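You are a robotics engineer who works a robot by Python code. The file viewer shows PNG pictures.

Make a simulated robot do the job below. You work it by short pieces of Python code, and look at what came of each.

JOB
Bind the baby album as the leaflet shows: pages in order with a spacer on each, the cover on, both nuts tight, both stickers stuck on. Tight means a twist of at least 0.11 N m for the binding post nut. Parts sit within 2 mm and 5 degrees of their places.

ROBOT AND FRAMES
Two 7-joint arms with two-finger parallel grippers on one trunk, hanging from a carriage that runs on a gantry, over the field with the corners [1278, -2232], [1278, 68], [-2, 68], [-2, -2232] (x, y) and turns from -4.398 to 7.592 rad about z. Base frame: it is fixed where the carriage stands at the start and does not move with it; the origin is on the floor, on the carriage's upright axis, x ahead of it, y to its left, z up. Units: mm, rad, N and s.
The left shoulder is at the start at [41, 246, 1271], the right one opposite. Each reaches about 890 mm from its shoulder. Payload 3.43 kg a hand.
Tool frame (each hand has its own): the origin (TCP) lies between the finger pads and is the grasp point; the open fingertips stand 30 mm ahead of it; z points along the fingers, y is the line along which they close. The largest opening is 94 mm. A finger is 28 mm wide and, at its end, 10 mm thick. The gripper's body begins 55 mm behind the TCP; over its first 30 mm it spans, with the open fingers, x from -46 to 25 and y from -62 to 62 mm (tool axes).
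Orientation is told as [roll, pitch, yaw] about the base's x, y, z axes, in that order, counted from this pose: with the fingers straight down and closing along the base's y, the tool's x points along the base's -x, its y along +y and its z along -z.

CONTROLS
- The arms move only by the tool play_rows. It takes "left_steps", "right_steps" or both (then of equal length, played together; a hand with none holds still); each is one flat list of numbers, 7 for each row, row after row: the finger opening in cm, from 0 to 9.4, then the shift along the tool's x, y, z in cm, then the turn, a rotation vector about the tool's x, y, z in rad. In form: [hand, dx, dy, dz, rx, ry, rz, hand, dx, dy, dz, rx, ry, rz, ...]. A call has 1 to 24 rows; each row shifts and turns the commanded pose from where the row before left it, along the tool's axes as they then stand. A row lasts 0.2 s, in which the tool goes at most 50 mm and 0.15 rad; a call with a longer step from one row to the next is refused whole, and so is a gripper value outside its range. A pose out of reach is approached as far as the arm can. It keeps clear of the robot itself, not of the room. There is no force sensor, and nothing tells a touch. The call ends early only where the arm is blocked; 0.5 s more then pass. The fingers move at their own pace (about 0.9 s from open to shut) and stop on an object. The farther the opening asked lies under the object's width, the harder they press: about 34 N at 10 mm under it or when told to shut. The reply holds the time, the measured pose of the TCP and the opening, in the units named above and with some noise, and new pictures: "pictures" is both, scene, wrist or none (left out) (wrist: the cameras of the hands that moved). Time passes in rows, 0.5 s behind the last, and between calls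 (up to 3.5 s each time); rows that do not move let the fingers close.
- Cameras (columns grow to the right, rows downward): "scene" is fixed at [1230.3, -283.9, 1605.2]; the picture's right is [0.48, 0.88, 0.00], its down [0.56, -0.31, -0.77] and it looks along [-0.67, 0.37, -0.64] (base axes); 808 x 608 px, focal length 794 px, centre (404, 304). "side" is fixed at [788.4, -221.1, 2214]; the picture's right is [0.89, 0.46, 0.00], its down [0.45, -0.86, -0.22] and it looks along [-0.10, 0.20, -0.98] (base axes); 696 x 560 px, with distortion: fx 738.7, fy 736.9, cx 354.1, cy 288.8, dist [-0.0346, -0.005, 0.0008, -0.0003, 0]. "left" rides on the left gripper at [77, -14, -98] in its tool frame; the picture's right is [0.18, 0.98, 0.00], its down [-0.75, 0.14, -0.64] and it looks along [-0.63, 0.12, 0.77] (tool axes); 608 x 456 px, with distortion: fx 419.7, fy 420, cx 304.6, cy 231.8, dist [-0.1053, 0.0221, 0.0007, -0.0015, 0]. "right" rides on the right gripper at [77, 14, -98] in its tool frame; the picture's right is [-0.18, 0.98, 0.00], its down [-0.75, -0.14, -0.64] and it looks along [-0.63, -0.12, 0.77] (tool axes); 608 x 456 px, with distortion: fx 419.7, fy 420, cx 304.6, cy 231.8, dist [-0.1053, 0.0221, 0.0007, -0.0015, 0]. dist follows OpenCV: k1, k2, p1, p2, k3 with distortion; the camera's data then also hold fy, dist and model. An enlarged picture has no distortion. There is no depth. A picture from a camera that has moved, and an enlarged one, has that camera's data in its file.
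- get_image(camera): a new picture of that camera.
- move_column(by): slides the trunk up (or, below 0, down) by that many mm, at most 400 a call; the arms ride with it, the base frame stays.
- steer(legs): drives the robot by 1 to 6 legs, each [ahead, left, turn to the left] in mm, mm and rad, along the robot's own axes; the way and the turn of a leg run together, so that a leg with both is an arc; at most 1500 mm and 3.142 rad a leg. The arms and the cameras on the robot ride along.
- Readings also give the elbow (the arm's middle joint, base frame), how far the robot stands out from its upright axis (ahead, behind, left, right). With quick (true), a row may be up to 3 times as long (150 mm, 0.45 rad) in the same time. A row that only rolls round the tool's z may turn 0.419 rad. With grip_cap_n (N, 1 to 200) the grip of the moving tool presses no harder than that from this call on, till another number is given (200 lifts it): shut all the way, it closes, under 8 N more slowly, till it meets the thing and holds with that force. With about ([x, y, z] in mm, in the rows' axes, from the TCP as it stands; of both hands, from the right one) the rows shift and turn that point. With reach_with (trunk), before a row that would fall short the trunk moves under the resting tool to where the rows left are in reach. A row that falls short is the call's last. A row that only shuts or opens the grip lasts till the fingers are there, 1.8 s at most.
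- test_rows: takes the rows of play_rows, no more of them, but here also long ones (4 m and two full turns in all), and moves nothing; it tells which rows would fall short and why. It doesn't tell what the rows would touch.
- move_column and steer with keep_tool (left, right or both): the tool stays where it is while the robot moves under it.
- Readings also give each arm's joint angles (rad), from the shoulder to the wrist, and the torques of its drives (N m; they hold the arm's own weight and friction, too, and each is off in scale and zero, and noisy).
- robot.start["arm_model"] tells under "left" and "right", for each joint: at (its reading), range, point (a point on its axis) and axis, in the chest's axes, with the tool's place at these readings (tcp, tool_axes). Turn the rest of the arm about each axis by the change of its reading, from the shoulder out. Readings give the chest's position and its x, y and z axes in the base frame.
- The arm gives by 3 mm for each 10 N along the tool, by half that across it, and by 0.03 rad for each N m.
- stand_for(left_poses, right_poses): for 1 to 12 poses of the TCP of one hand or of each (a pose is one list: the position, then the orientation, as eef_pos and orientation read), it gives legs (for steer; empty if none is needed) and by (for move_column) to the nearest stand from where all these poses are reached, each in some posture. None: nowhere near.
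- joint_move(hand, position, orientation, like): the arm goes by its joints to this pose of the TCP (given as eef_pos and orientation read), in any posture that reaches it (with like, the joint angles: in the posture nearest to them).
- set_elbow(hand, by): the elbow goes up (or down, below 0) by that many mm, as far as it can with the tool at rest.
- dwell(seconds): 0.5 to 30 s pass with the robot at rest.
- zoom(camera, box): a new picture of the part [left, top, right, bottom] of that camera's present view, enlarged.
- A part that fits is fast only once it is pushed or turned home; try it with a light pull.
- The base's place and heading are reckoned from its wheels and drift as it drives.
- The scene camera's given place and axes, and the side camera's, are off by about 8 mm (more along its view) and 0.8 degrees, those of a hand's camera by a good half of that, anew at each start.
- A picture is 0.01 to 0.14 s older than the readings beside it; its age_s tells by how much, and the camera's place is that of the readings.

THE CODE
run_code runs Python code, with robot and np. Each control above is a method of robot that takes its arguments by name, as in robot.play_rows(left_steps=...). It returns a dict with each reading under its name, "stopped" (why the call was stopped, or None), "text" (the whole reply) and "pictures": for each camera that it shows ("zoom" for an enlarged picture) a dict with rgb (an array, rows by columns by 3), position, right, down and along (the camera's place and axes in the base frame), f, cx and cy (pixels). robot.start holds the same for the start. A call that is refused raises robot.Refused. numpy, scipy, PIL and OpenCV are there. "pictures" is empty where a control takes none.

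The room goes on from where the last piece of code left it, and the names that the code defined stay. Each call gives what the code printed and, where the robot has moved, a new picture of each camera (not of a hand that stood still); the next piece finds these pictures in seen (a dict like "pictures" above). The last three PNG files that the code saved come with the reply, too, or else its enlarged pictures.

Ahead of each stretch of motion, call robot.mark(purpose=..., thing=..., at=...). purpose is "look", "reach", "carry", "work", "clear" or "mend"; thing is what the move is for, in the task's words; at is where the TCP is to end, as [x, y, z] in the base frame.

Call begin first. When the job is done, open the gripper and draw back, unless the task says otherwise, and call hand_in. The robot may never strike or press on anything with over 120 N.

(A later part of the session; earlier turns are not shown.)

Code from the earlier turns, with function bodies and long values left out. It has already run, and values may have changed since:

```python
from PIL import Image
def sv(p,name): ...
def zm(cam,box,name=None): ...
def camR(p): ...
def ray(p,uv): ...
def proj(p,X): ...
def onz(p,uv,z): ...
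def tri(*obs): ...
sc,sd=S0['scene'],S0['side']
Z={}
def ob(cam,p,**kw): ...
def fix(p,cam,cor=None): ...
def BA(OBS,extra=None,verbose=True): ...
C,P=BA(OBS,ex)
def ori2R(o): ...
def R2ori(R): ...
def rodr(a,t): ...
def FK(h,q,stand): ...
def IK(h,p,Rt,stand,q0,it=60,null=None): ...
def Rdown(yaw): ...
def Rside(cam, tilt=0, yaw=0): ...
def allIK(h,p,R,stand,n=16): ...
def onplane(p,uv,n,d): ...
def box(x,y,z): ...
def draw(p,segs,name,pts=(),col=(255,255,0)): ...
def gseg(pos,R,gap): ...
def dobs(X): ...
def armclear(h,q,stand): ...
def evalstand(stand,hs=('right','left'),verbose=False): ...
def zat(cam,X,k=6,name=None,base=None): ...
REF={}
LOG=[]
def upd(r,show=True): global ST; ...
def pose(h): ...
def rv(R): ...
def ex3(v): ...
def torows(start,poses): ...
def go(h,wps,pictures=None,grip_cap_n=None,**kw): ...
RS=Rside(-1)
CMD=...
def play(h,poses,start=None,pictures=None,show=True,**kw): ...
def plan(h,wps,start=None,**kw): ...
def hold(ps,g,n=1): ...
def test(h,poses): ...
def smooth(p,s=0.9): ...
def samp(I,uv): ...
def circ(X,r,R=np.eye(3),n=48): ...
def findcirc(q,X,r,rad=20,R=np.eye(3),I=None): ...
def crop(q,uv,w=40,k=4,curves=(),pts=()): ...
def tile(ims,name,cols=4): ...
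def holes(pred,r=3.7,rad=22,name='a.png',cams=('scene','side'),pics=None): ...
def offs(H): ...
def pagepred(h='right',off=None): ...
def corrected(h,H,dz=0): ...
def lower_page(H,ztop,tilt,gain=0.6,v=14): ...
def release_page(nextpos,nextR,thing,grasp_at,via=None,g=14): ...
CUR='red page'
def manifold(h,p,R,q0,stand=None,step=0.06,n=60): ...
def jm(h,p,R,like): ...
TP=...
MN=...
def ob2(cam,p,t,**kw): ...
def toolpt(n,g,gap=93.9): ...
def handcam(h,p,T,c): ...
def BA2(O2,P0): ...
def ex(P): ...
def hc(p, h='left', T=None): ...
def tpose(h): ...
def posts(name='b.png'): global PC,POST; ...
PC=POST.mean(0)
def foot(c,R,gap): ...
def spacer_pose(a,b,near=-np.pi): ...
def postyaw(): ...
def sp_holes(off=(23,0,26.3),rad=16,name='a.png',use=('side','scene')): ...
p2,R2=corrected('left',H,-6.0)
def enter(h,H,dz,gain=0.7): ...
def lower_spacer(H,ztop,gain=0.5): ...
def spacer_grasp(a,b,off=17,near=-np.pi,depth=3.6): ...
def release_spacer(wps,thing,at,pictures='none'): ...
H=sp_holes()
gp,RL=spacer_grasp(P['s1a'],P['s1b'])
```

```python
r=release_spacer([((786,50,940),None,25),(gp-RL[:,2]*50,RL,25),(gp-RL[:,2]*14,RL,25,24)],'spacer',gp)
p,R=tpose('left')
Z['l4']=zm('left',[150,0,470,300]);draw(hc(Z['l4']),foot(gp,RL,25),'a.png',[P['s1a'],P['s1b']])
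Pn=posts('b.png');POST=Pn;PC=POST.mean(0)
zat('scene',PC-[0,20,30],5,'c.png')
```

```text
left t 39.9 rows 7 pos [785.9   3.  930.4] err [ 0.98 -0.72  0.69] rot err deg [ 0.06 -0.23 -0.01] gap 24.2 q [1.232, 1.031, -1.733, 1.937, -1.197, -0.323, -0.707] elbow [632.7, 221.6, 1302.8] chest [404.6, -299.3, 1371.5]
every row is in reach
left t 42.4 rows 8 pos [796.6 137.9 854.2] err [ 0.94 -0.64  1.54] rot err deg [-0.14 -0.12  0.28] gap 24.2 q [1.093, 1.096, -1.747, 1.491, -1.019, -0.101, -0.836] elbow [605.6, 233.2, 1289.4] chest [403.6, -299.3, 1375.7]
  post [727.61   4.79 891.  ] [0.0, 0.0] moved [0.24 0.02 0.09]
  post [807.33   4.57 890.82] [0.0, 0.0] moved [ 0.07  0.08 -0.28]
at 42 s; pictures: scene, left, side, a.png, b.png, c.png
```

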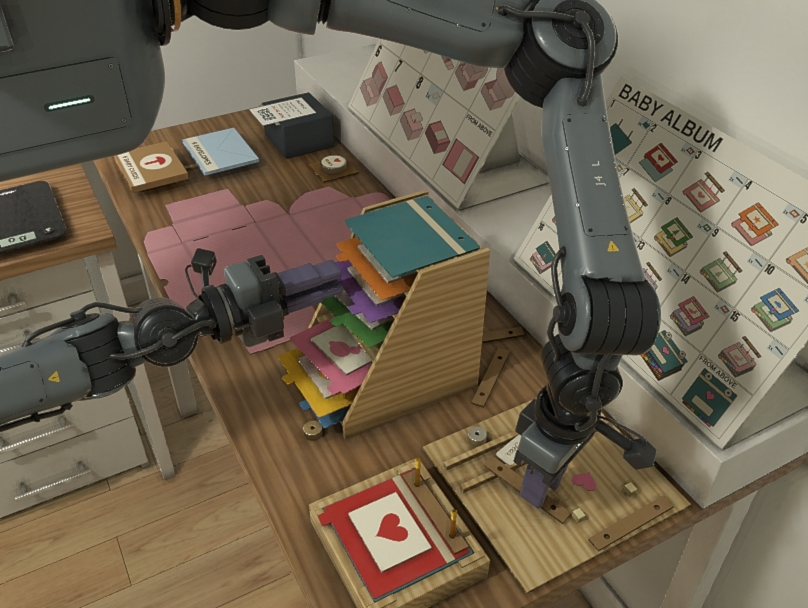

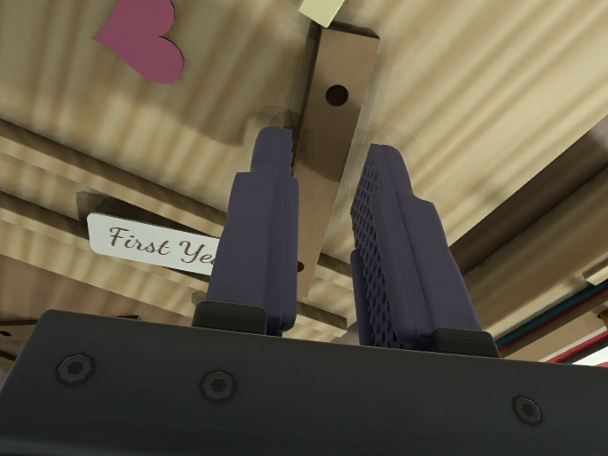

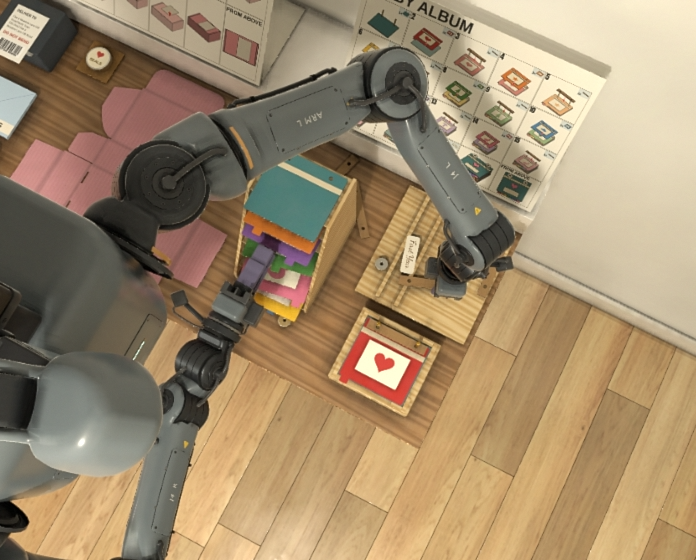

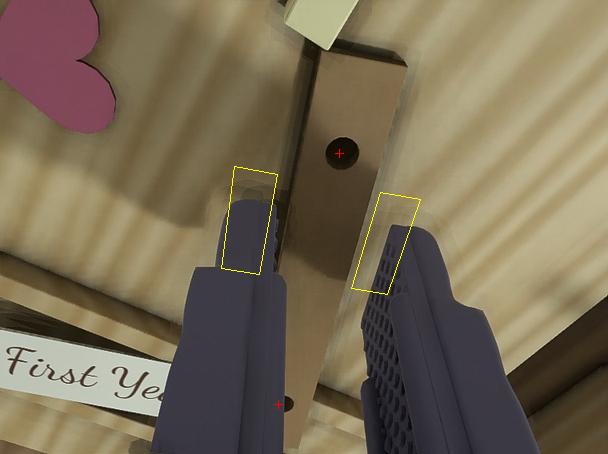

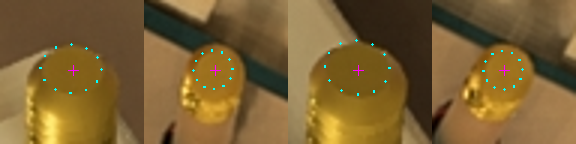

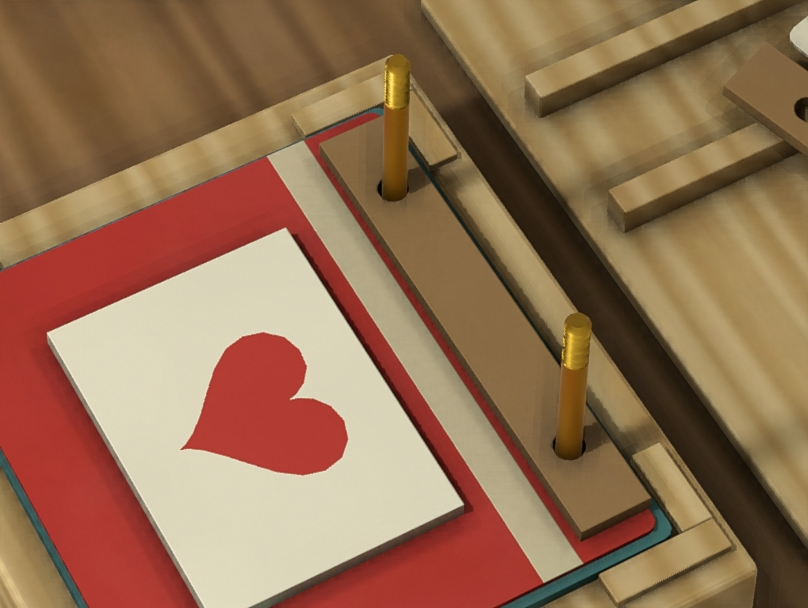

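```python
def resync(h,n=3,w=1.0):
    L_=LOG[-n:];pm=np.mean([l[h+'_eef_pos'] for l in L_],0);Rm=ori2R(L_[-1][h+'_orientation'])
    print('resync',h,pm-CMD[h][0],np.degrees(rv(Rm@CMD[h][1].T)));CMD[h]=(CMD[h][0]+w*(pm-CMD[h][0]),Rm)
resync('right',5)
POFF=np.array([0,0.8,123.3])
def pinch(gp,R,g=14):
    robot.mark(purpose='reach',thing=CUR,at=[float(x) for x in np.round(gp)])
    return play('right',hold(plan('right',[(gp,R,g)],v=22),0),pictures='none')
def carry_page(wps,off=POFF,clear=5.5):
    Rj=Rside(-1,0,postyaw());t=PC-Rj@off+[0,0,1.5+clear]
    robot.mark(purpose='carry',thing=CUR,at=[float(t[0].round()),float(t[1].round()),860])
    ps=plan('right',wps+[(t+[-12,0,14],Rj,0),(t,Rj,0,14)],v=42,blend=18)
    return play('right',ps,pictures='none')
CUR='orange page'
r=pinch(np.array([512.8,22.3,1005.9]),RS)
zat('scene',(512,30,1006),6,'b.png')
if r['right_finger_gap']<2:
    r=carry_page([((512.8,5,1007.5),RS,0,22),((512.8,-108,1008),RS,0,32),((680,-120,975),RS,0)])
    H=holes(pagepred(off=POFF));offs(H)
```

```text
resync right [-0.24  0.78 -1.6 ] [ 0.07  0.11 -0.34]
right t 44.5 rows 5 pos [ 514.1   21.7 1007.3] err [ 1.3 -0.6  1.4] rot err deg [-0.27 -0.23  0.17] gap 0.3 q [0.511, -0.019, -1.95, 1.599, 0.37, -0.045, 2.07] elbow [598.4, -510.7, 1072.9] chest [404.2, -299.0, 1373.9]
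right t 47.7 rows 15 pos [ 769.7 -119.   900.7] err [ 2.57 -0.38  3.59] rot err deg [-0.16 -0.11  0.39] gap 0.3 q [0.714, 0.182, -1.82, 1.129, 0.291, 0.611, 2.405] elbow [658.4, -576.2, 1112.9] chest [404.3, -298.9, 1374.0]
  hole [727.92   4.62 900.64] [0.0, 0.0] [np.float64(5.6), np.float64(8.4)]
  hole [807.71   4.81 900.85] [0.1, 0.1] [np.float64(6.6), np.float64(8.0)]
  to posts [-0.34 -0.03 -9.84] yaw deg -0.3 dz between holes 0.21 dist 79.79
at 48 s; pictures: scene, right, side, b.png, a.png
```

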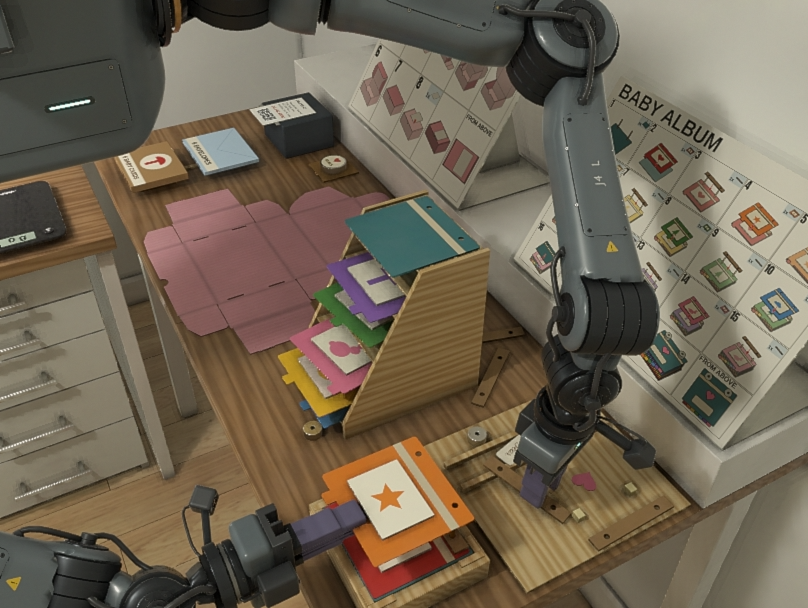

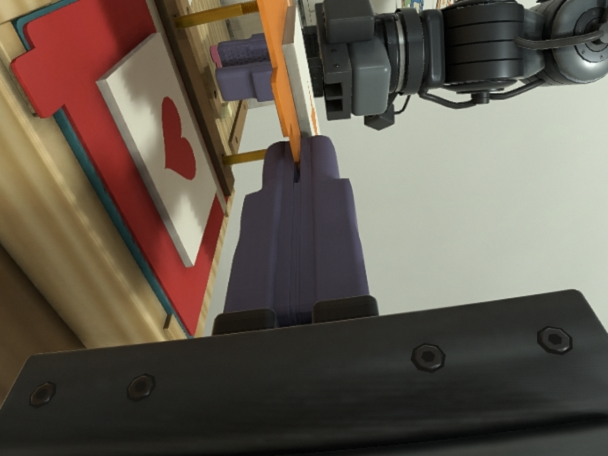

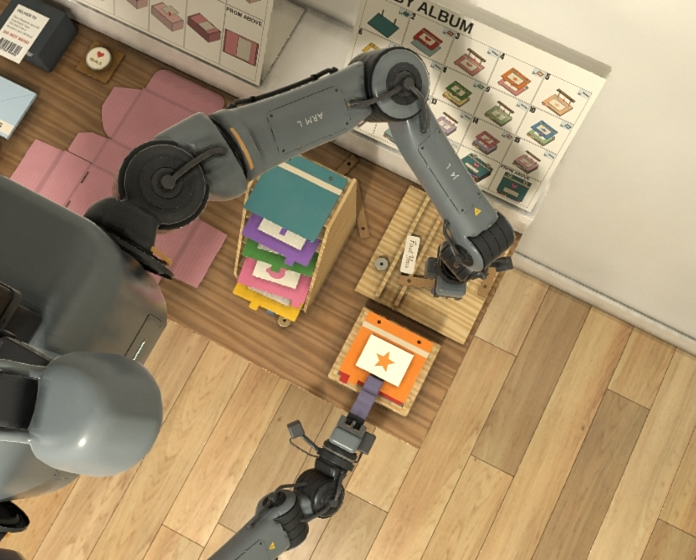

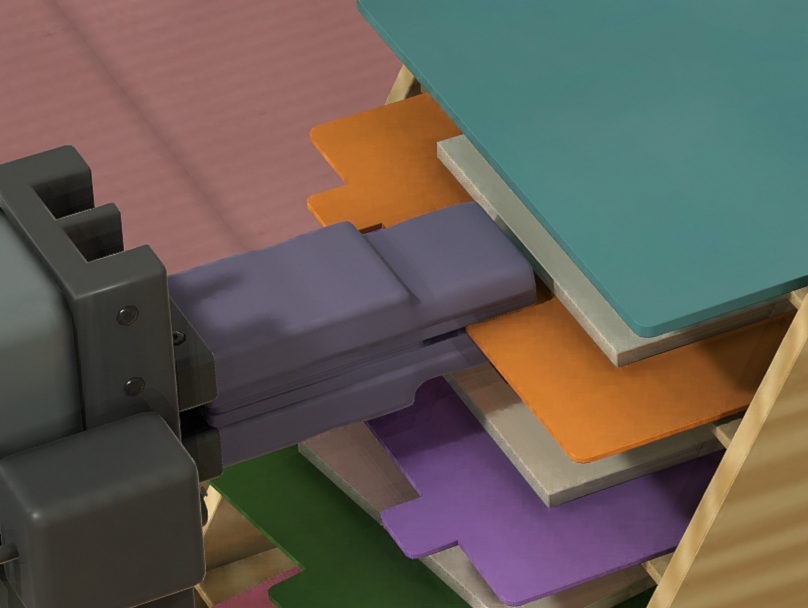

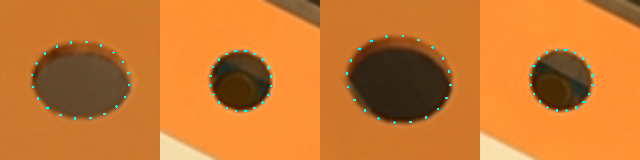

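```python
CMD['right']=(CMD['right'][0]+[0.24,-0.78,1.6],ex3(-np.radians([0.07,0.11,-0.34]))@CMD['right'][1])
def enter(h,H,dz,gain=0.7,yg=0.6):
    d,yaw=offs(H);p,R=CMD[h];c=H.mean(0);Rz=rodr([0,0,1],yaw*yg);p2=c+Rz@(p-c)+gain*np.array([d[0],d[1],0]);R2=Rz@R
    us=(0.1,0.35,0.68,1) if abs(dz)<9 else (0.15,0.4,0.62,0.82,1)
    return play(h,[(p2+[0,0,dz*u],R2,0) for u in us],pictures='none')
off=(H.mean(0)-CMD['right'][0])@CMD['right'][1];print(off)
r=enter('right',H,887.5-H[:,2].mean())
H=holes(pagepred(off=off),rad=12);offs(H)
```

```text
[ -0.84   2.19 124.11]
  to posts [-0.34 -0.03 -9.84] yaw deg -0.3 dz between holes 0.21 dist 79.79
right t 49.1 rows 5 pos [ 768.8 -118.4  885. ] err [ 2.06  1.02 -0.46] rot err deg [-0.15 -0.12  0.23] gap 0.3 q [0.688, 0.157, -1.815, 1.07, 0.293, 0.644, 2.395] elbow [653.3, -566.2, 1108.0] chest [404.3, -298.9, 1373.9]
  hole [726.52   4.82 888.01] [0.1, 0.1] [np.float64(4.3), np.float64(7.0)]
  hole [806.19   4.88 887.17] [0.0, 0.0] [np.float64(4.8), np.float64(7.1)]
  to posts [ 1.11 -0.17  3.32] yaw deg -0.2 dz between holes -0.84 dist 79.68
at 49 s; pictures: scene, right, side, a.png
```

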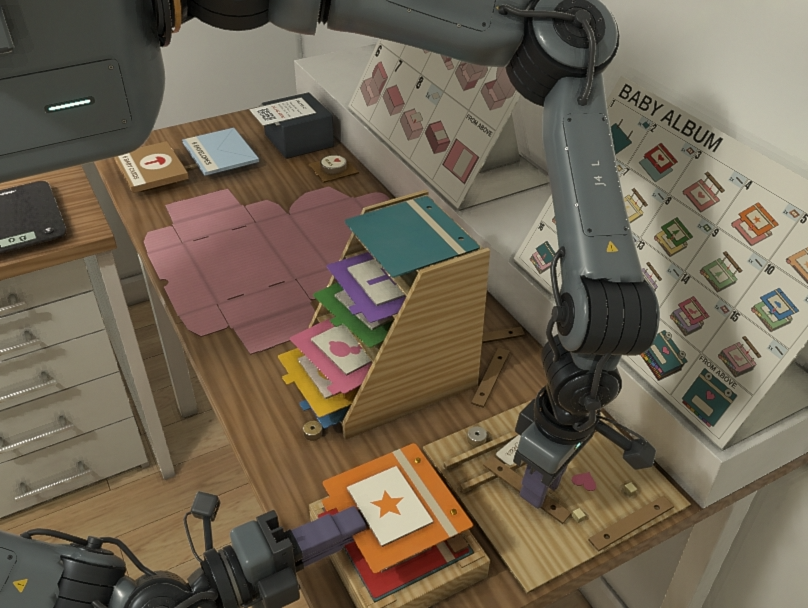

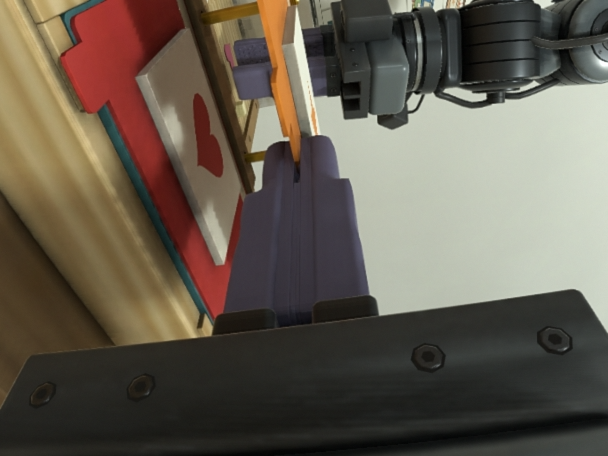

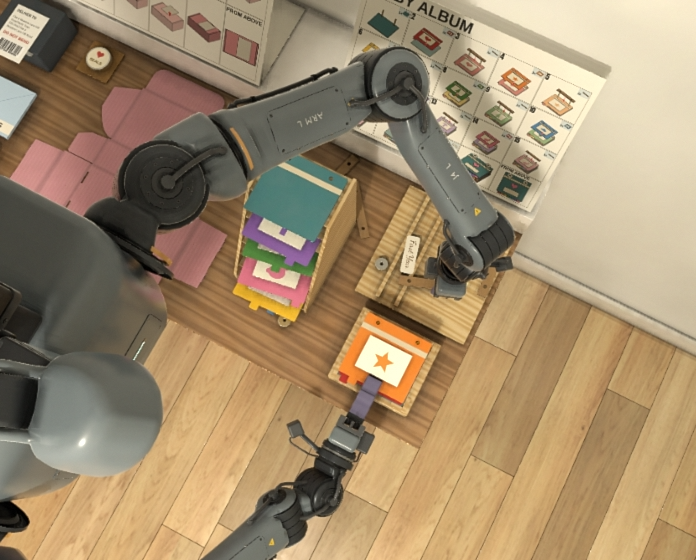

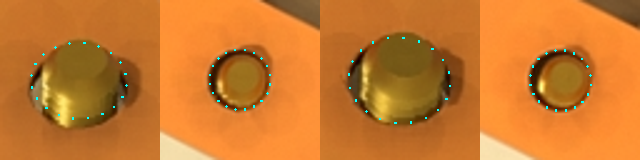

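```python
r=play('right',lower_page(H,847.0,np.radians(3.5)),pictures='none')
H=holes(pagepred(off=off),rad=10);offs(H)
qs=fix(Z['sc_low'],'scene');yFL=onz(qs,(127,114),856.8);print(yFL,P['yFR'],np.linalg.norm(yFL-P['yFR']))
def page_grasp(FL,FR,ov=16,dz=-0.7):
    d=FR-FL;yaw=np.arctan2(d[1],d[0]);R=Rside(-1,0,yaw);c=(FL+FR)/2+[0,0,dz];return c+R[:,2]*(ov-30-0.5),R,yaw
gy,Ry,yw_=page_grasp(yFL,P['yFR']);print(gy,np.degrees(yw_))
if abs(H[:,2].mean()-847)<2.5:
    r=release_page(gy-Ry[:,2]*36,Ry,'yellow page',gy.round(),via=[((580,-160,860),Ry,14)])
    zat('scene',(766,-40,850),4,'b.png')
    draw(fix(zat('scene',gy,4),'scene'),gseg(*CMD['right'],14),'c.png')
```

```text
right t 50.4 rows 5 pos [ 767.1 -118.5  853.8] err [-0.31  0.93  1.34] rot err deg [-0.03  0.17 -0.18] gap 0.3 q [0.656, 0.11, -1.815, 0.958, 0.262, 0.658, 2.374] elbow [644.8, -551.8, 1100.0] chest [404.3, -298.9, 1374.0]
  hole [726.32   5.18 846.29] [0.0, 0.0] [np.float64(5.0), np.float64(5.1)]
  hole [806.19   4.6  846.28] [0.1, 0.1] [np.float64(5.2), np.float64(5.7)]
  to posts [ 1.21 -0.21 44.62] yaw deg 0.25 dz between holes -0.01 dist 79.87
[457.42 -63.69 856.8 ] [585.51 -59.73 856.78] 128.14266158187604
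[521.91 -76.2  856.09] 1.7711698366668012
right t 52.7 rows 7 pos [ 769.7 -161.3  855. ] err [2.29 0.13 0.54] rot err deg [-0.03  0.17 -0.24] gap 4.7 q [0.689, 0.22, -1.868, 1.063, 0.321, 0.66, 2.41] elbow [650.3, -589.8, 1109.5] chest [404.3, -298.9, 1373.9]
right t 54.9 rows 9 pos [ 523.7 -114.   856.9] err [ 0.67 -1.82  0.81] rot err deg [-0.27 -0.18 -0.28] gap 13.2 q [0.419, 0.225, -2.025, 1.374, 0.45, 0.412, 2.07] elbow [568.3, -594.0, 1062.7] chest [404.3, -298.9, 1374.2]
at 55 s; pictures: scene, right, side, a.png, b.png, c.png
```

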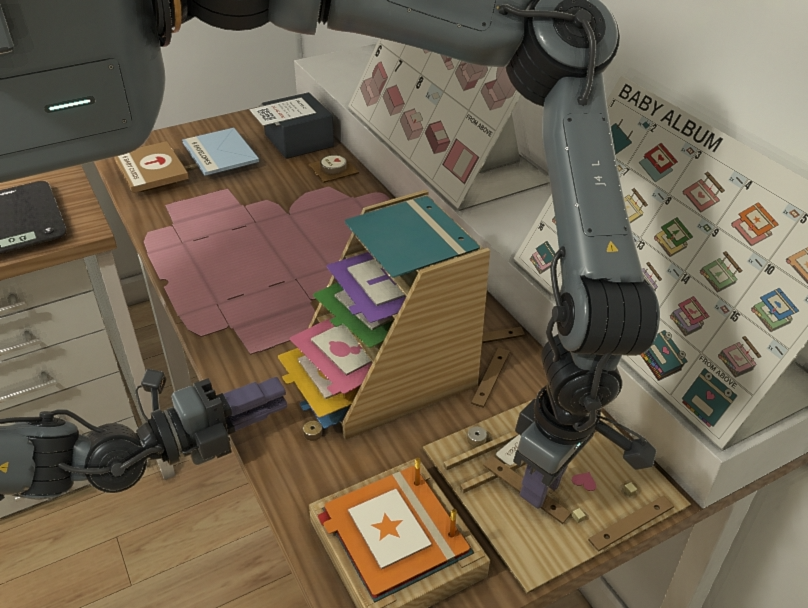

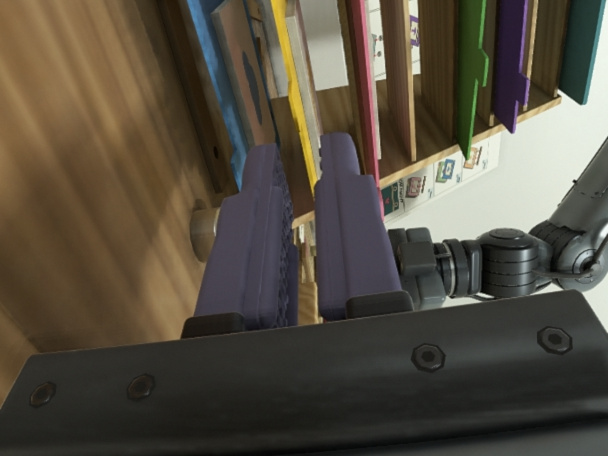

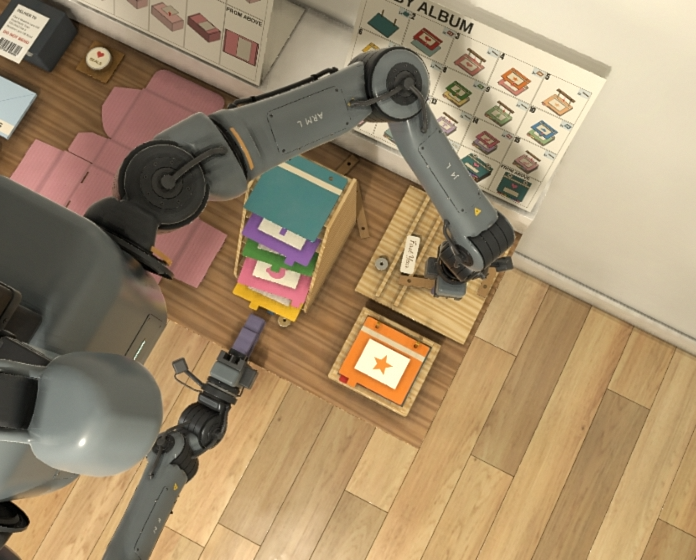

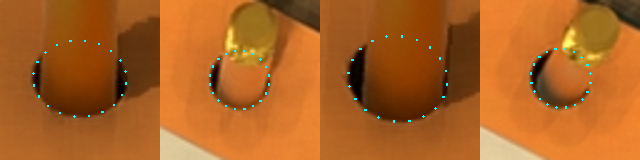

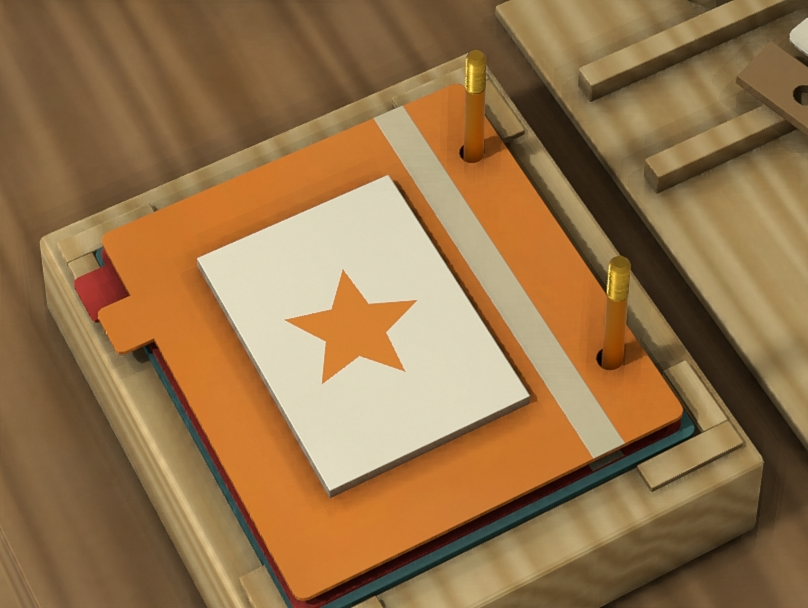

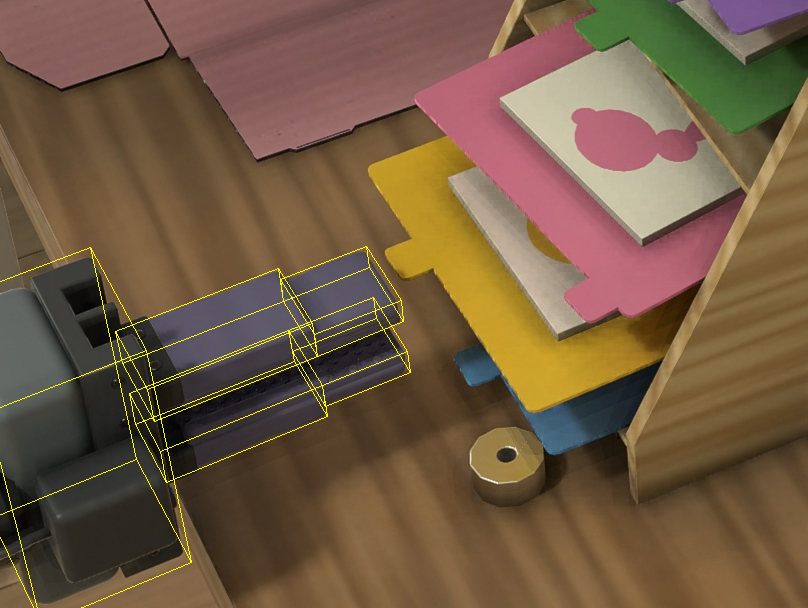

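```python
Z['ru1']=zm('right',[130,0,290,230])
im=np.asarray(Z['ru1']['rgb'],float);Image.fromarray((255*(im/255)**0.5).astype(np.uint8)).save('a.png')
Z['ru2']=zm('right',[160,70,262,190])
im=np.asarray(Z['ru2']['rgb'],float);Image.fromarray(np.clip(im*3.2,0,255).astype(np.uint8)).save('b.png')
TP['right',4]=tpose('right')
```

```text
at 55 s; pictures: a.png, b.png
```

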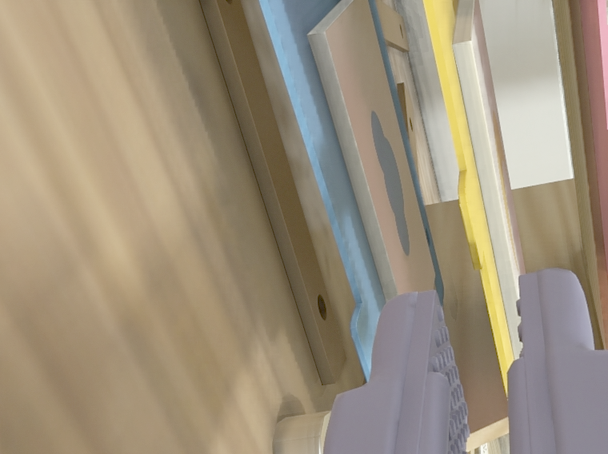

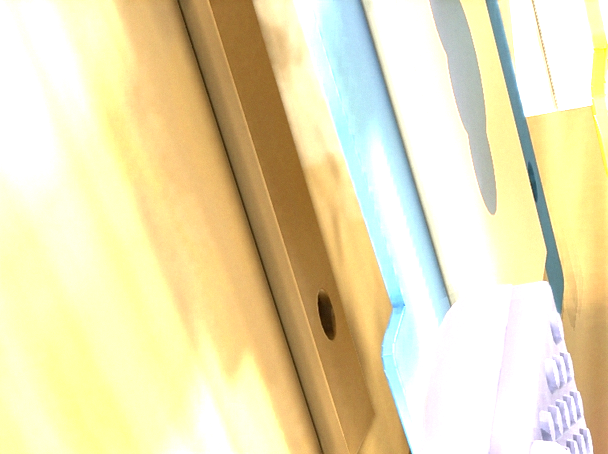

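```python
q=hc(Z['ru1'],'right')
for uv in [(228,0),(322,307),(333,382),(341,358)]: print(uv,onz(q,uv,803.2))
for uv in [(322,384),(200,0),(365,380),(245,0)]: print(uv,onz(q,uv,799.2))
print(q['position'])
sh=[(np.array([440,-27,z]),np.array([584,-27,z])) for z in (821,825)]+[(np.array([584,-27,799.5]),np.array([584,180,799.5]))]
im=np.asarray(Z['ru1']['rgb'],float);q['rgb']=255*(im/255)**0.7
draw(q,sh,'a.png')
```

```text
(228, 0) [466.98  -0.39 803.2 ]
(322, 307) [543.19  -9.64 803.2 ]
(333, 382) [560.45 -22.49 803.2 ]
(341, 358) [560.86  -8.6  803.2 ]
(322, 384) [561.65 -20.6  799.2 ]
(200, 0) [465.23  -7.53 799.2 ]
(365, 380) [586.8   20.47 799.2 ]
(245, 0) [470.    26.14 799.2 ]
[ 449.37 -212.22  870.53]
at 55 s; pictures: a.png
```

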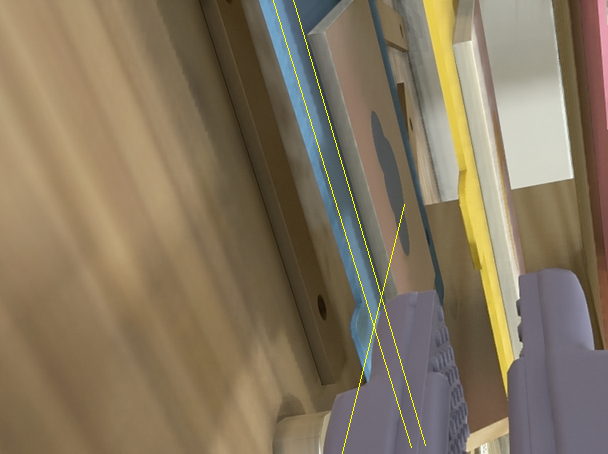

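```python
Pn=posts('b.png');POST=Pn;PC=POST.mean(0)
def grip_spacer(gp,R,g=25,v=7):
    robot.mark(purpose='reach',thing='spacer',at=[float(x) for x in np.round(gp)])
    return play('left',hold(plan('left',[(gp,R,g)],v=v),0),pictures='none',grip_cap_n=20)
def carry_spacer(wps,off=23,clear=4.0):
    RJ=Rdown(-np.pi+postyaw());t=np.array([POST[1][0]+0.4,POST[1][1]-0.8,891+clear+30.4])-RJ[:,0]*off
    robot.mark(purpose='carry',thing='spacer',at=[float(t[0].round()),float(t[1].round()),880])
    ps=plan('left',wps+[(t+[0,40,16],RJ,0),(t+[0,4,9],RJ,0,25),(t,RJ,0,10)],v=40,blend=15);print(test('left',ps))
    return play('left',ps,pictures='none')
r=grip_spacer(gp+[0,-0.5,0],RL)
zat('scene',gp-[0,0,15],6,'b.png')
if 15<r['left_finger_gap']<19:
    r=carry_spacer([(CMD['left'][0]+[-3,-1,40],None,0,20)])
    H=sp_holes();offs(H)
    zm('left',[220,20,440,200],'c.png')
```

```text
post [727.18   4.66 891.05] [0.0, 0.0] moved [-0.42 -0.12  0.05]
  post [806.99   4.52 890.96] [0.0, 0.0] moved [-0.34 -0.04  0.14]
left t 56.9 rows 6 pos [794.9 135.9 840.5] err [ 0.48 -1.68  1.78] rot err deg [-0.07  0.02  0.15] gap 17.0 q [1.098, 1.072, -1.789, 1.466, -0.983, -0.091, -0.833] elbow [610.5, 232.2, 1282.1] chest [404.2, -298.9, 1374.2]
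every row is in reach
left t 59.1 rows 10 pos [786.1   3.7 926. ] err [ 1.71 -0.06  0.6 ] rot err deg [ 0.11 -0.11 -0.1 ] gap 17.0 q [1.244, 1.023, -1.763, 1.923, -1.178, -0.319, -0.714] elbow [637.3, 219.4, 1304.9] chest [403.1, -297.8, 1374.5]
  holes [728.04   3.76 899.86] [808.04   3.62 899.86] vs robot [-0.26 -0.16  0.5 ] yaw vs robot 0.11 res [-0.06 -0.21 -0.04  0.15] [np.float64(7.3), np.float64(6.0)]
  to posts [-0.96  0.91 -8.86] yaw deg -0.0 dz between holes 0.0 dist 80.0
at 59 s; pictures: scene, left, side, b.png, a.png, c.png
```

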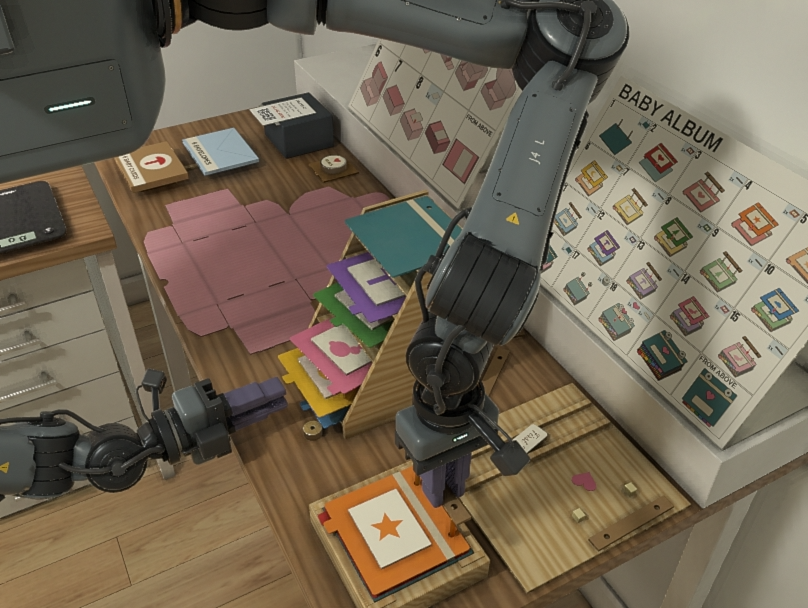

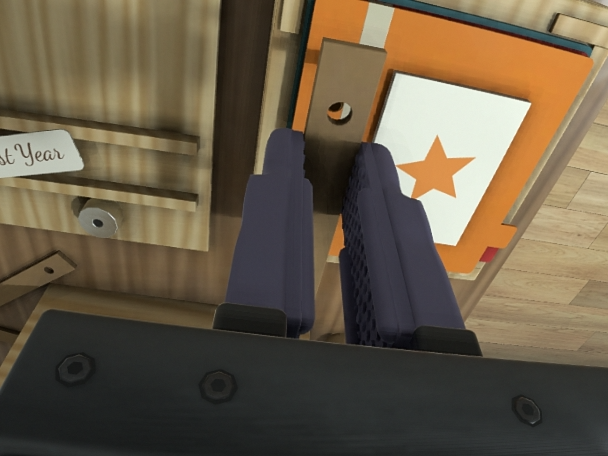

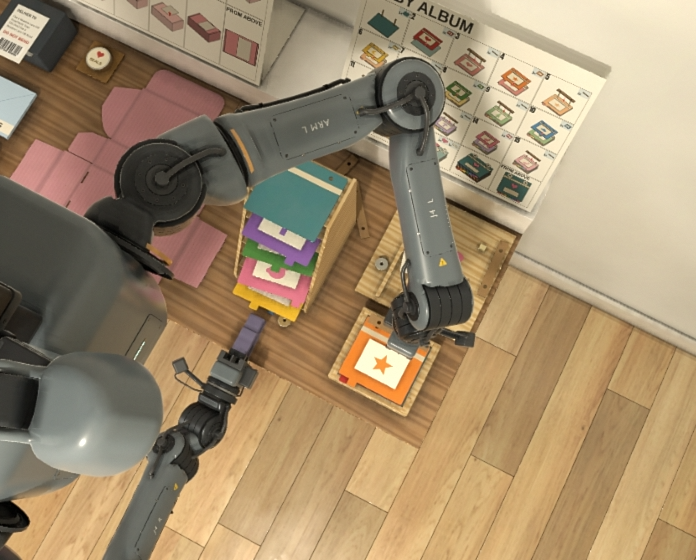

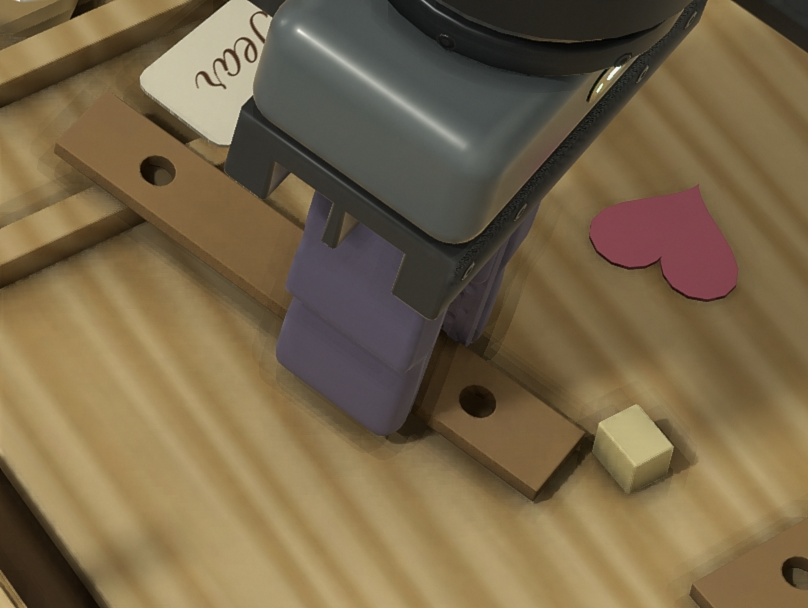

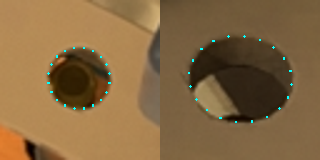

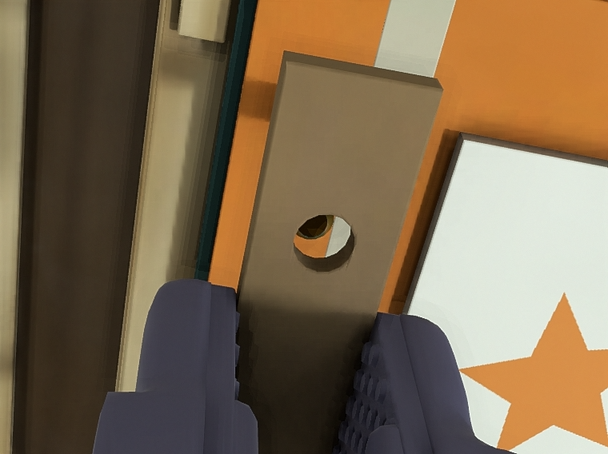

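```python
r=enter('left',H,890.8-H[:,2].mean(),gain=0.65)
H=sp_holes();d,yw_=offs(H)
if np.linalg.norm(d[:2])<1.4 and H[:,2].mean()<892.3:
    r=lower_spacer(H,848.6);H=sp_holes(name='b.png');offs(H)
# leaflet plane from the kept reference zooms
qa,qb=fix(REF['above','scene'],'scene'),fix(REF['above','side'],'side')
LF=[]
for a,b in [((412,564),(430,437)),((613,308),(516,285)),((126,303),(199,329)),((351,189),(330,246)),((468,288),(422,290))]:
    X,e=tri((qa,a),(qb,b));LF.append(X);print(X,e)
print(tri((qb,(449,465)),(fix(sc,'scene'),(725,447))))
```

```text
to posts [-0.96  0.91 -8.86] yaw deg -0.0 dz between holes 0.0 dist 80.0
left t 60.3 rows 5 pos [782.3   5.1 917.7] err [-1.47  0.75  1.36] rot err deg [ 0.11 -0.06 -0.1 ] gap 17.0 q [1.227, 1.021, -1.77, 1.913, -1.159, -0.33, -0.728] elbow [637.5, 219.2, 1302.3] chest [403.1, -297.7, 1374.5]
  holes [726.02   4.84 891.35] [806.02   4.66 891.35] vs robot [-0.04 -0.09  0.65] yaw vs robot 0.08 res [-0.16 -0.21  0.01  0.19] [np.float64(7.0), np.float64(6.9)]
  to posts [ 1.07 -0.16 -0.35] yaw deg 0.03 dz between holes 0.0 dist 80.0
left t 61.8 rows 6 pos [784.1   4.2 875.6] err [-0.2  -0.07  2.02] rot err deg [-0.   -0.06 -0.1 ] gap 17.0 q [1.148, 0.976, -1.791, 1.813, -1.058, -0.358, -0.799] elbow [639.7, 210.4, 1279.7] chest [403.2, -297.7, 1374.6]
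  holes [726.     4.5  848.77] [806.     4.23 848.77] vs robot [-1.23  0.07  0.5 ] yaw vs robot 0.02 res [-0.18 -0.13  0.05  0.15] [np.float64(5.1), np.float64(5.0)]
  to posts [ 1.09  0.23 42.23] yaw deg 0.09 dz between holes 0.0 dist 80.0
[875.02 323.62 900.73] [0.0, 0.0]
[874.66 356.27 956.28] [0.0, 0.0]
[796.   323.15 900.63] [0.2, 0.2]
[819.96 347.67 943.57] [0.0, 0.0]
[850.79 347.49 943.94] [0.1, 0.1]
(array([885.44, 320.52, 898.81]), [2.0, 2.0])
at 62 s; pictures: scene, left, side, a.png, b.png
```

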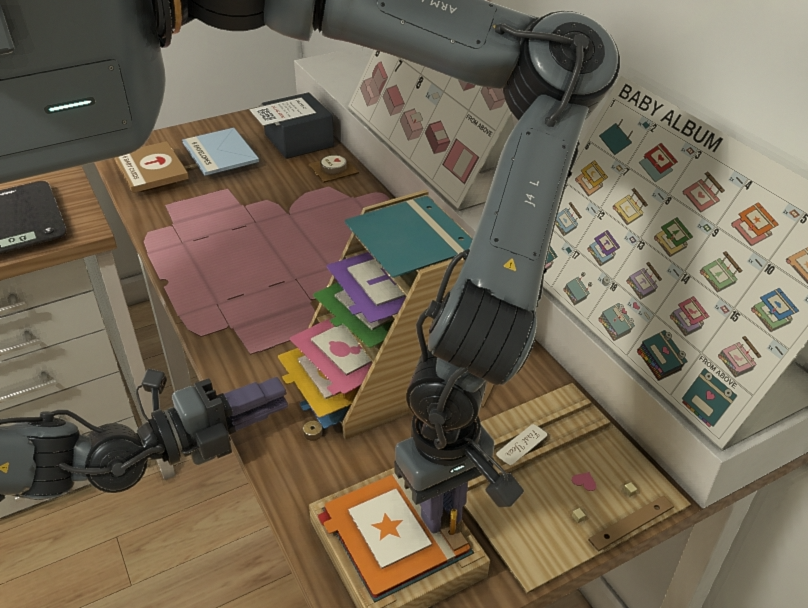

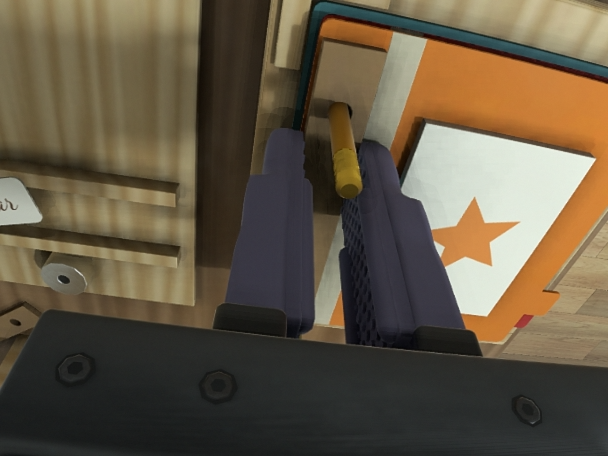

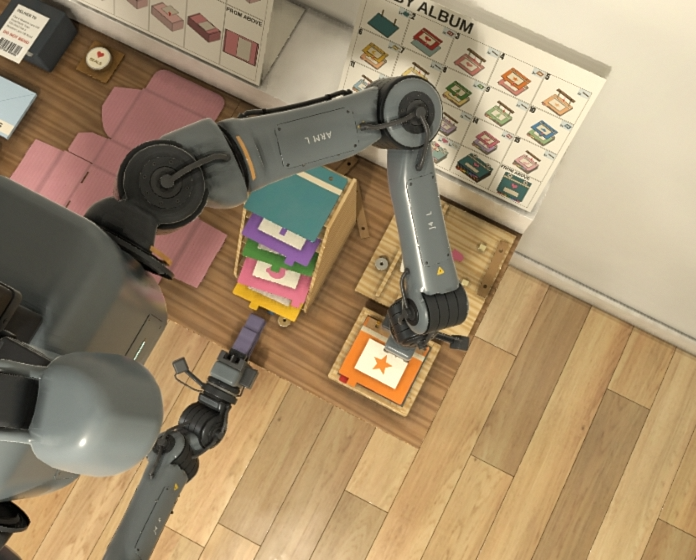

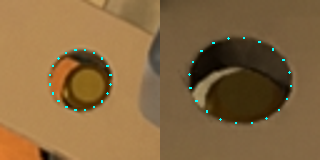

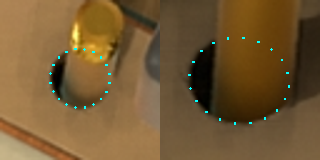

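```python
def boxpts(x,y,z,s=8):
    ax=[np.linspace(a,b,max(2,int(np.ceil((b-a)/s))+1)) for a,b in (x,y,z)];g=np.array(np.meshgrid(*ax)).reshape(3,-1).T
    m=np.zeros(len(g),bool)
    for i,(a,b) in enumerate((x,y,z)): m|=(g[:,i]==a)|(g[:,i]==b)
    return g[m]
def cylpts(r,z0,z1): 
    a=np.linspace(0,2*np.pi,32,endpoint=False);return np.array([[r*np.cos(t),r*np.sin(t),z] for t in a for z in np.linspace(z0,z1,4)])
def handpts(h,gap):
    sy=-1 if h=='left' else 1;Rm=MN[h][1];cc=MN[h][0]-15*Rm[2]
    D={'tips':np.r_[boxpts((-14,14),(gap/2,gap/2+10),(-2,30)),boxpts((-14,14),(-gap/2-10,-gap/2),(-2,30))],
       'fingers':np.r_[boxpts((-14,14),(gap/2,gap/2+15),(-60,-2)),boxpts((-14,14),(-gap/2-15,-gap/2),(-60,-2))],
       'body':np.r_[boxpts((-24,24),(-48,48),(-106,-55)),boxpts((-46,-24),(-17,17),(-100,-58))],
       'flange':cylpts(42,-150,-106),'camera':cc+boxpts((-15,15),(-15,15),(-15,15))@Rm}
    return D
OB2={'table':((-400,-160,760),(897,314,799.5)),'rackwallL':((433,-27,799),(440,181,830)),'rackwallR':((584,-27,799),(591,181,830)),'ledge':((-400,312,760),(897,520,890)),'wall':((-500,495,0),(1500,700,2500)),'jig':((685,-118,799),(849,29,837)),'tray':((652,55,799),(887,301,804))}
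for i in range(8): OB2['shelf%d'%i]=((440,-27+15*i,821+30*i),(584,181,825+30*i))
for i in range(14):
    for nm,xx in (('L',(433,440)),('R',(584,591))): OB2['wall%s%d'%(nm,i)]=((xx[0],-27+8*i,830+15*i),(xx[1],181,845+15*i))
def dist_to(X,skip=()):
    best=(1e9,None)
    for k,(lo,hi) in OB2.items():
        if k in skip: continue
        lo=np.array(lo);hi=np.array(hi);dd=np.linalg.norm(np.maximum(np.maximum(lo-X,X-hi),0),axis=1);ins=np.minimum(X-lo,hi-X).min(1);d=np.where(ins>0,-ins,dd).min()
        if d<best[0]: best=(d,k)
    n=np.array([0,-0.865,0.502]);s=(X-[0,323.4,900.7])@n;t=(X-[0,323.4,900.7])@[0,0.502,0.865]
    dd=np.sqrt(np.maximum(s,0)**2+np.maximum(np.maximum(-t-14,t-305),0)**2+np.maximum(np.maximum(X[:,0]-886,np.minimum(466-X[:,0],X[:,0]-314)),0)**2).min()
    if dd<best[0]: best=(dd,'leaflet')
    return round(float(best[0]),1),best[1]
def handclear(h,p,R,gap,skip=()): return {k:dist_to(p+v@R.T,skip) for k,v in handpts(h,gap).items()}
gp,RL=spacer_grasp(P['s3a'],P['s3b'],off=15,near=-np.pi/2);RL=Rdown(spacer_pose(P['s3a'],P['s3b'],-np.pi/2)[1]);print(gp,handclear('left',gp,RL,25))
r=release_spacer([((790,50,940),None,25),(gp+[0,-12,60],RL,25),(gp+[0,0,13],RL,25,24)],'spacer',gp)
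Z['l4']=zm('left',[150,0,470,300]);draw(hc(Z['l4']),foot(gp,RL,25),'a.png',[P['s3a'],P['s3b']])
Pn=posts('b.png');POST=Pn;PC=POST.mean(0)
```

```text
[872.79 232.08 834.6 ] {'tips': (0.6, 'tray'), 'fingers': (32.6, 'tray'), 'body': (55.0, 'ledge'), 'flange': (62.7, 'leaflet'), 'camera': (6.8, 'leaflet')}
left t 64.2 rows 7 pos [783.5   3.7 931.7] err [-0.8  -0.57  1.61] rot err deg [-0.06 -0.11  0.01] gap 23.7 q [1.236, 1.035, -1.735, 1.939, -1.197, -0.319, -0.71] elbow [634.2, 223.1, 1303.5] chest [403.0, -297.8, 1374.5]
every row is in reach
left t 68.3 rows 18 pos [872.6 229.4 850.2] err [-0.19 -2.68  2.6 ] rot err deg [-0.    0.06 -0.11] gap 24.5 q [1.068, 0.981, -1.642, 1.023, -1.011, 0.012, 0.096] elbow [633.8, 210.9, 1268.1] chest [403.0, -297.7, 1374.8]
  post [727.3    5.4  891.06] [0.0, 0.0] moved [0.12 0.73 0.01]
  post [807.     5.27 890.88] [0.1, 0.1] moved [ 0.02  0.75 -0.09]
at 68 s; pictures: scene, left, side, a.png, b.png
```

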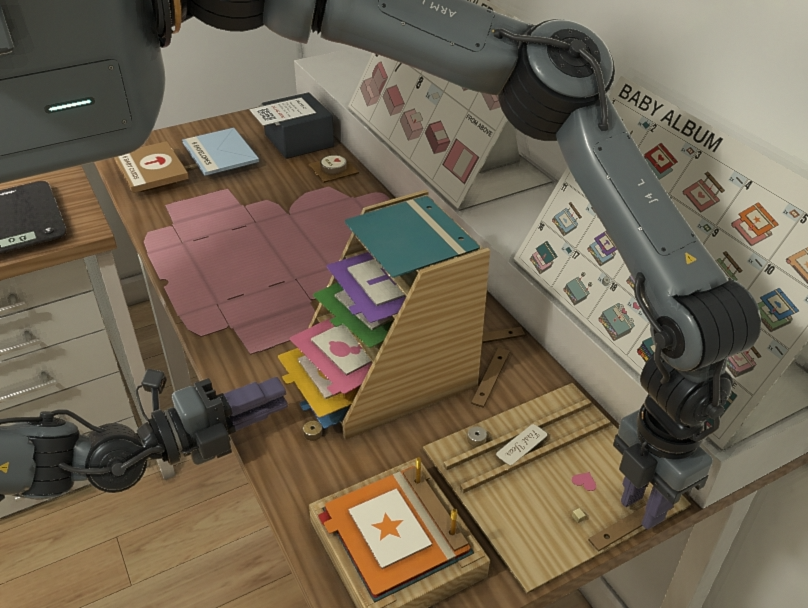

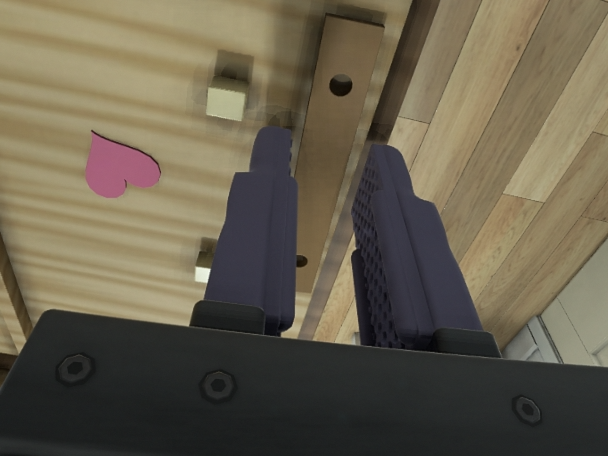

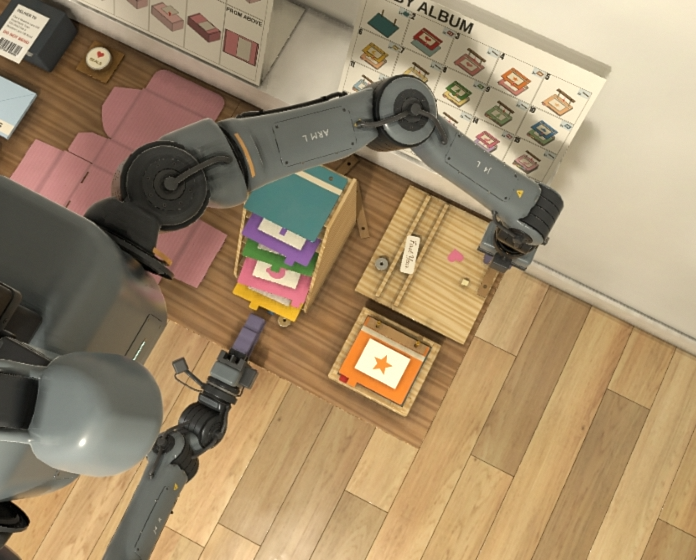

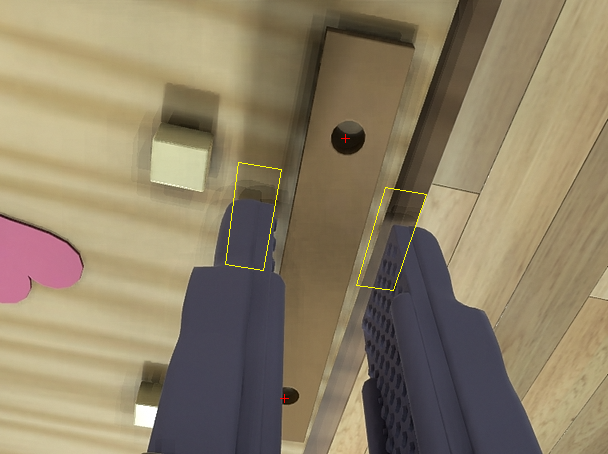

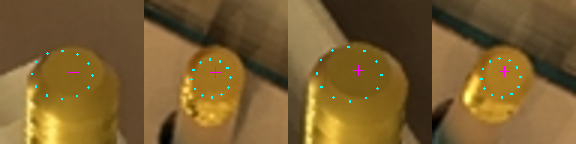

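```python
CUR='yellow page';gp3,RL3=gp.copy(),RL.copy()
r=pinch(gy+[0,0.5,-0.3],Ry)
zat('scene',gy+[0,20,0],6,'b.png')
if r['right_finger_gap']<2:
    r=carry_page([(gy+[-1,-18,1.5],Ry,0,22),(gy+[-2,-120,3],RS,0,34),((615,-190,915),RS,0)])
    H=holes(pagepred(off=POFF));offs(H)
```

```text
right t 70.1 rows 5 pos [522.6 -76.9 856.8] err [ 0.69 -1.2   1.01] rot err deg [-0.28  0.05 -0.05] gap 0.9 q [0.4, 0.127, -2.012, 1.285, 0.443, 0.398, 2.089] elbow [563.6, -559.9, 1060.7] chest [402.6, -297.6, 1375.3]
right t 73.4 rows 14 pos [ 769.  -117.6  899.4] err [2.04 0.37 2.23] rot err deg [-0.1   0.17  0.09] gap 1.0 q [0.712, 0.178, -1.829, 1.127, 0.304, 0.606, 2.416] elbow [659.7, -576.4, 1113.0] chest [402.6, -297.7, 1374.9]
  hole [726.63  11.31 900.65] [0.5, 0.5] [np.float64(2.9), np.float64(7.9)]
  hole [806.43  11.15 900.2 ] [0.6, 0.6] [np.float64(3.0), np.float64(7.5)]
  to posts [ 0.62 -5.9  -9.45] yaw deg 0.02 dz between holes -0.45 dist 79.8
at 73 s; pictures: scene, right, side, b.png, a.png
```

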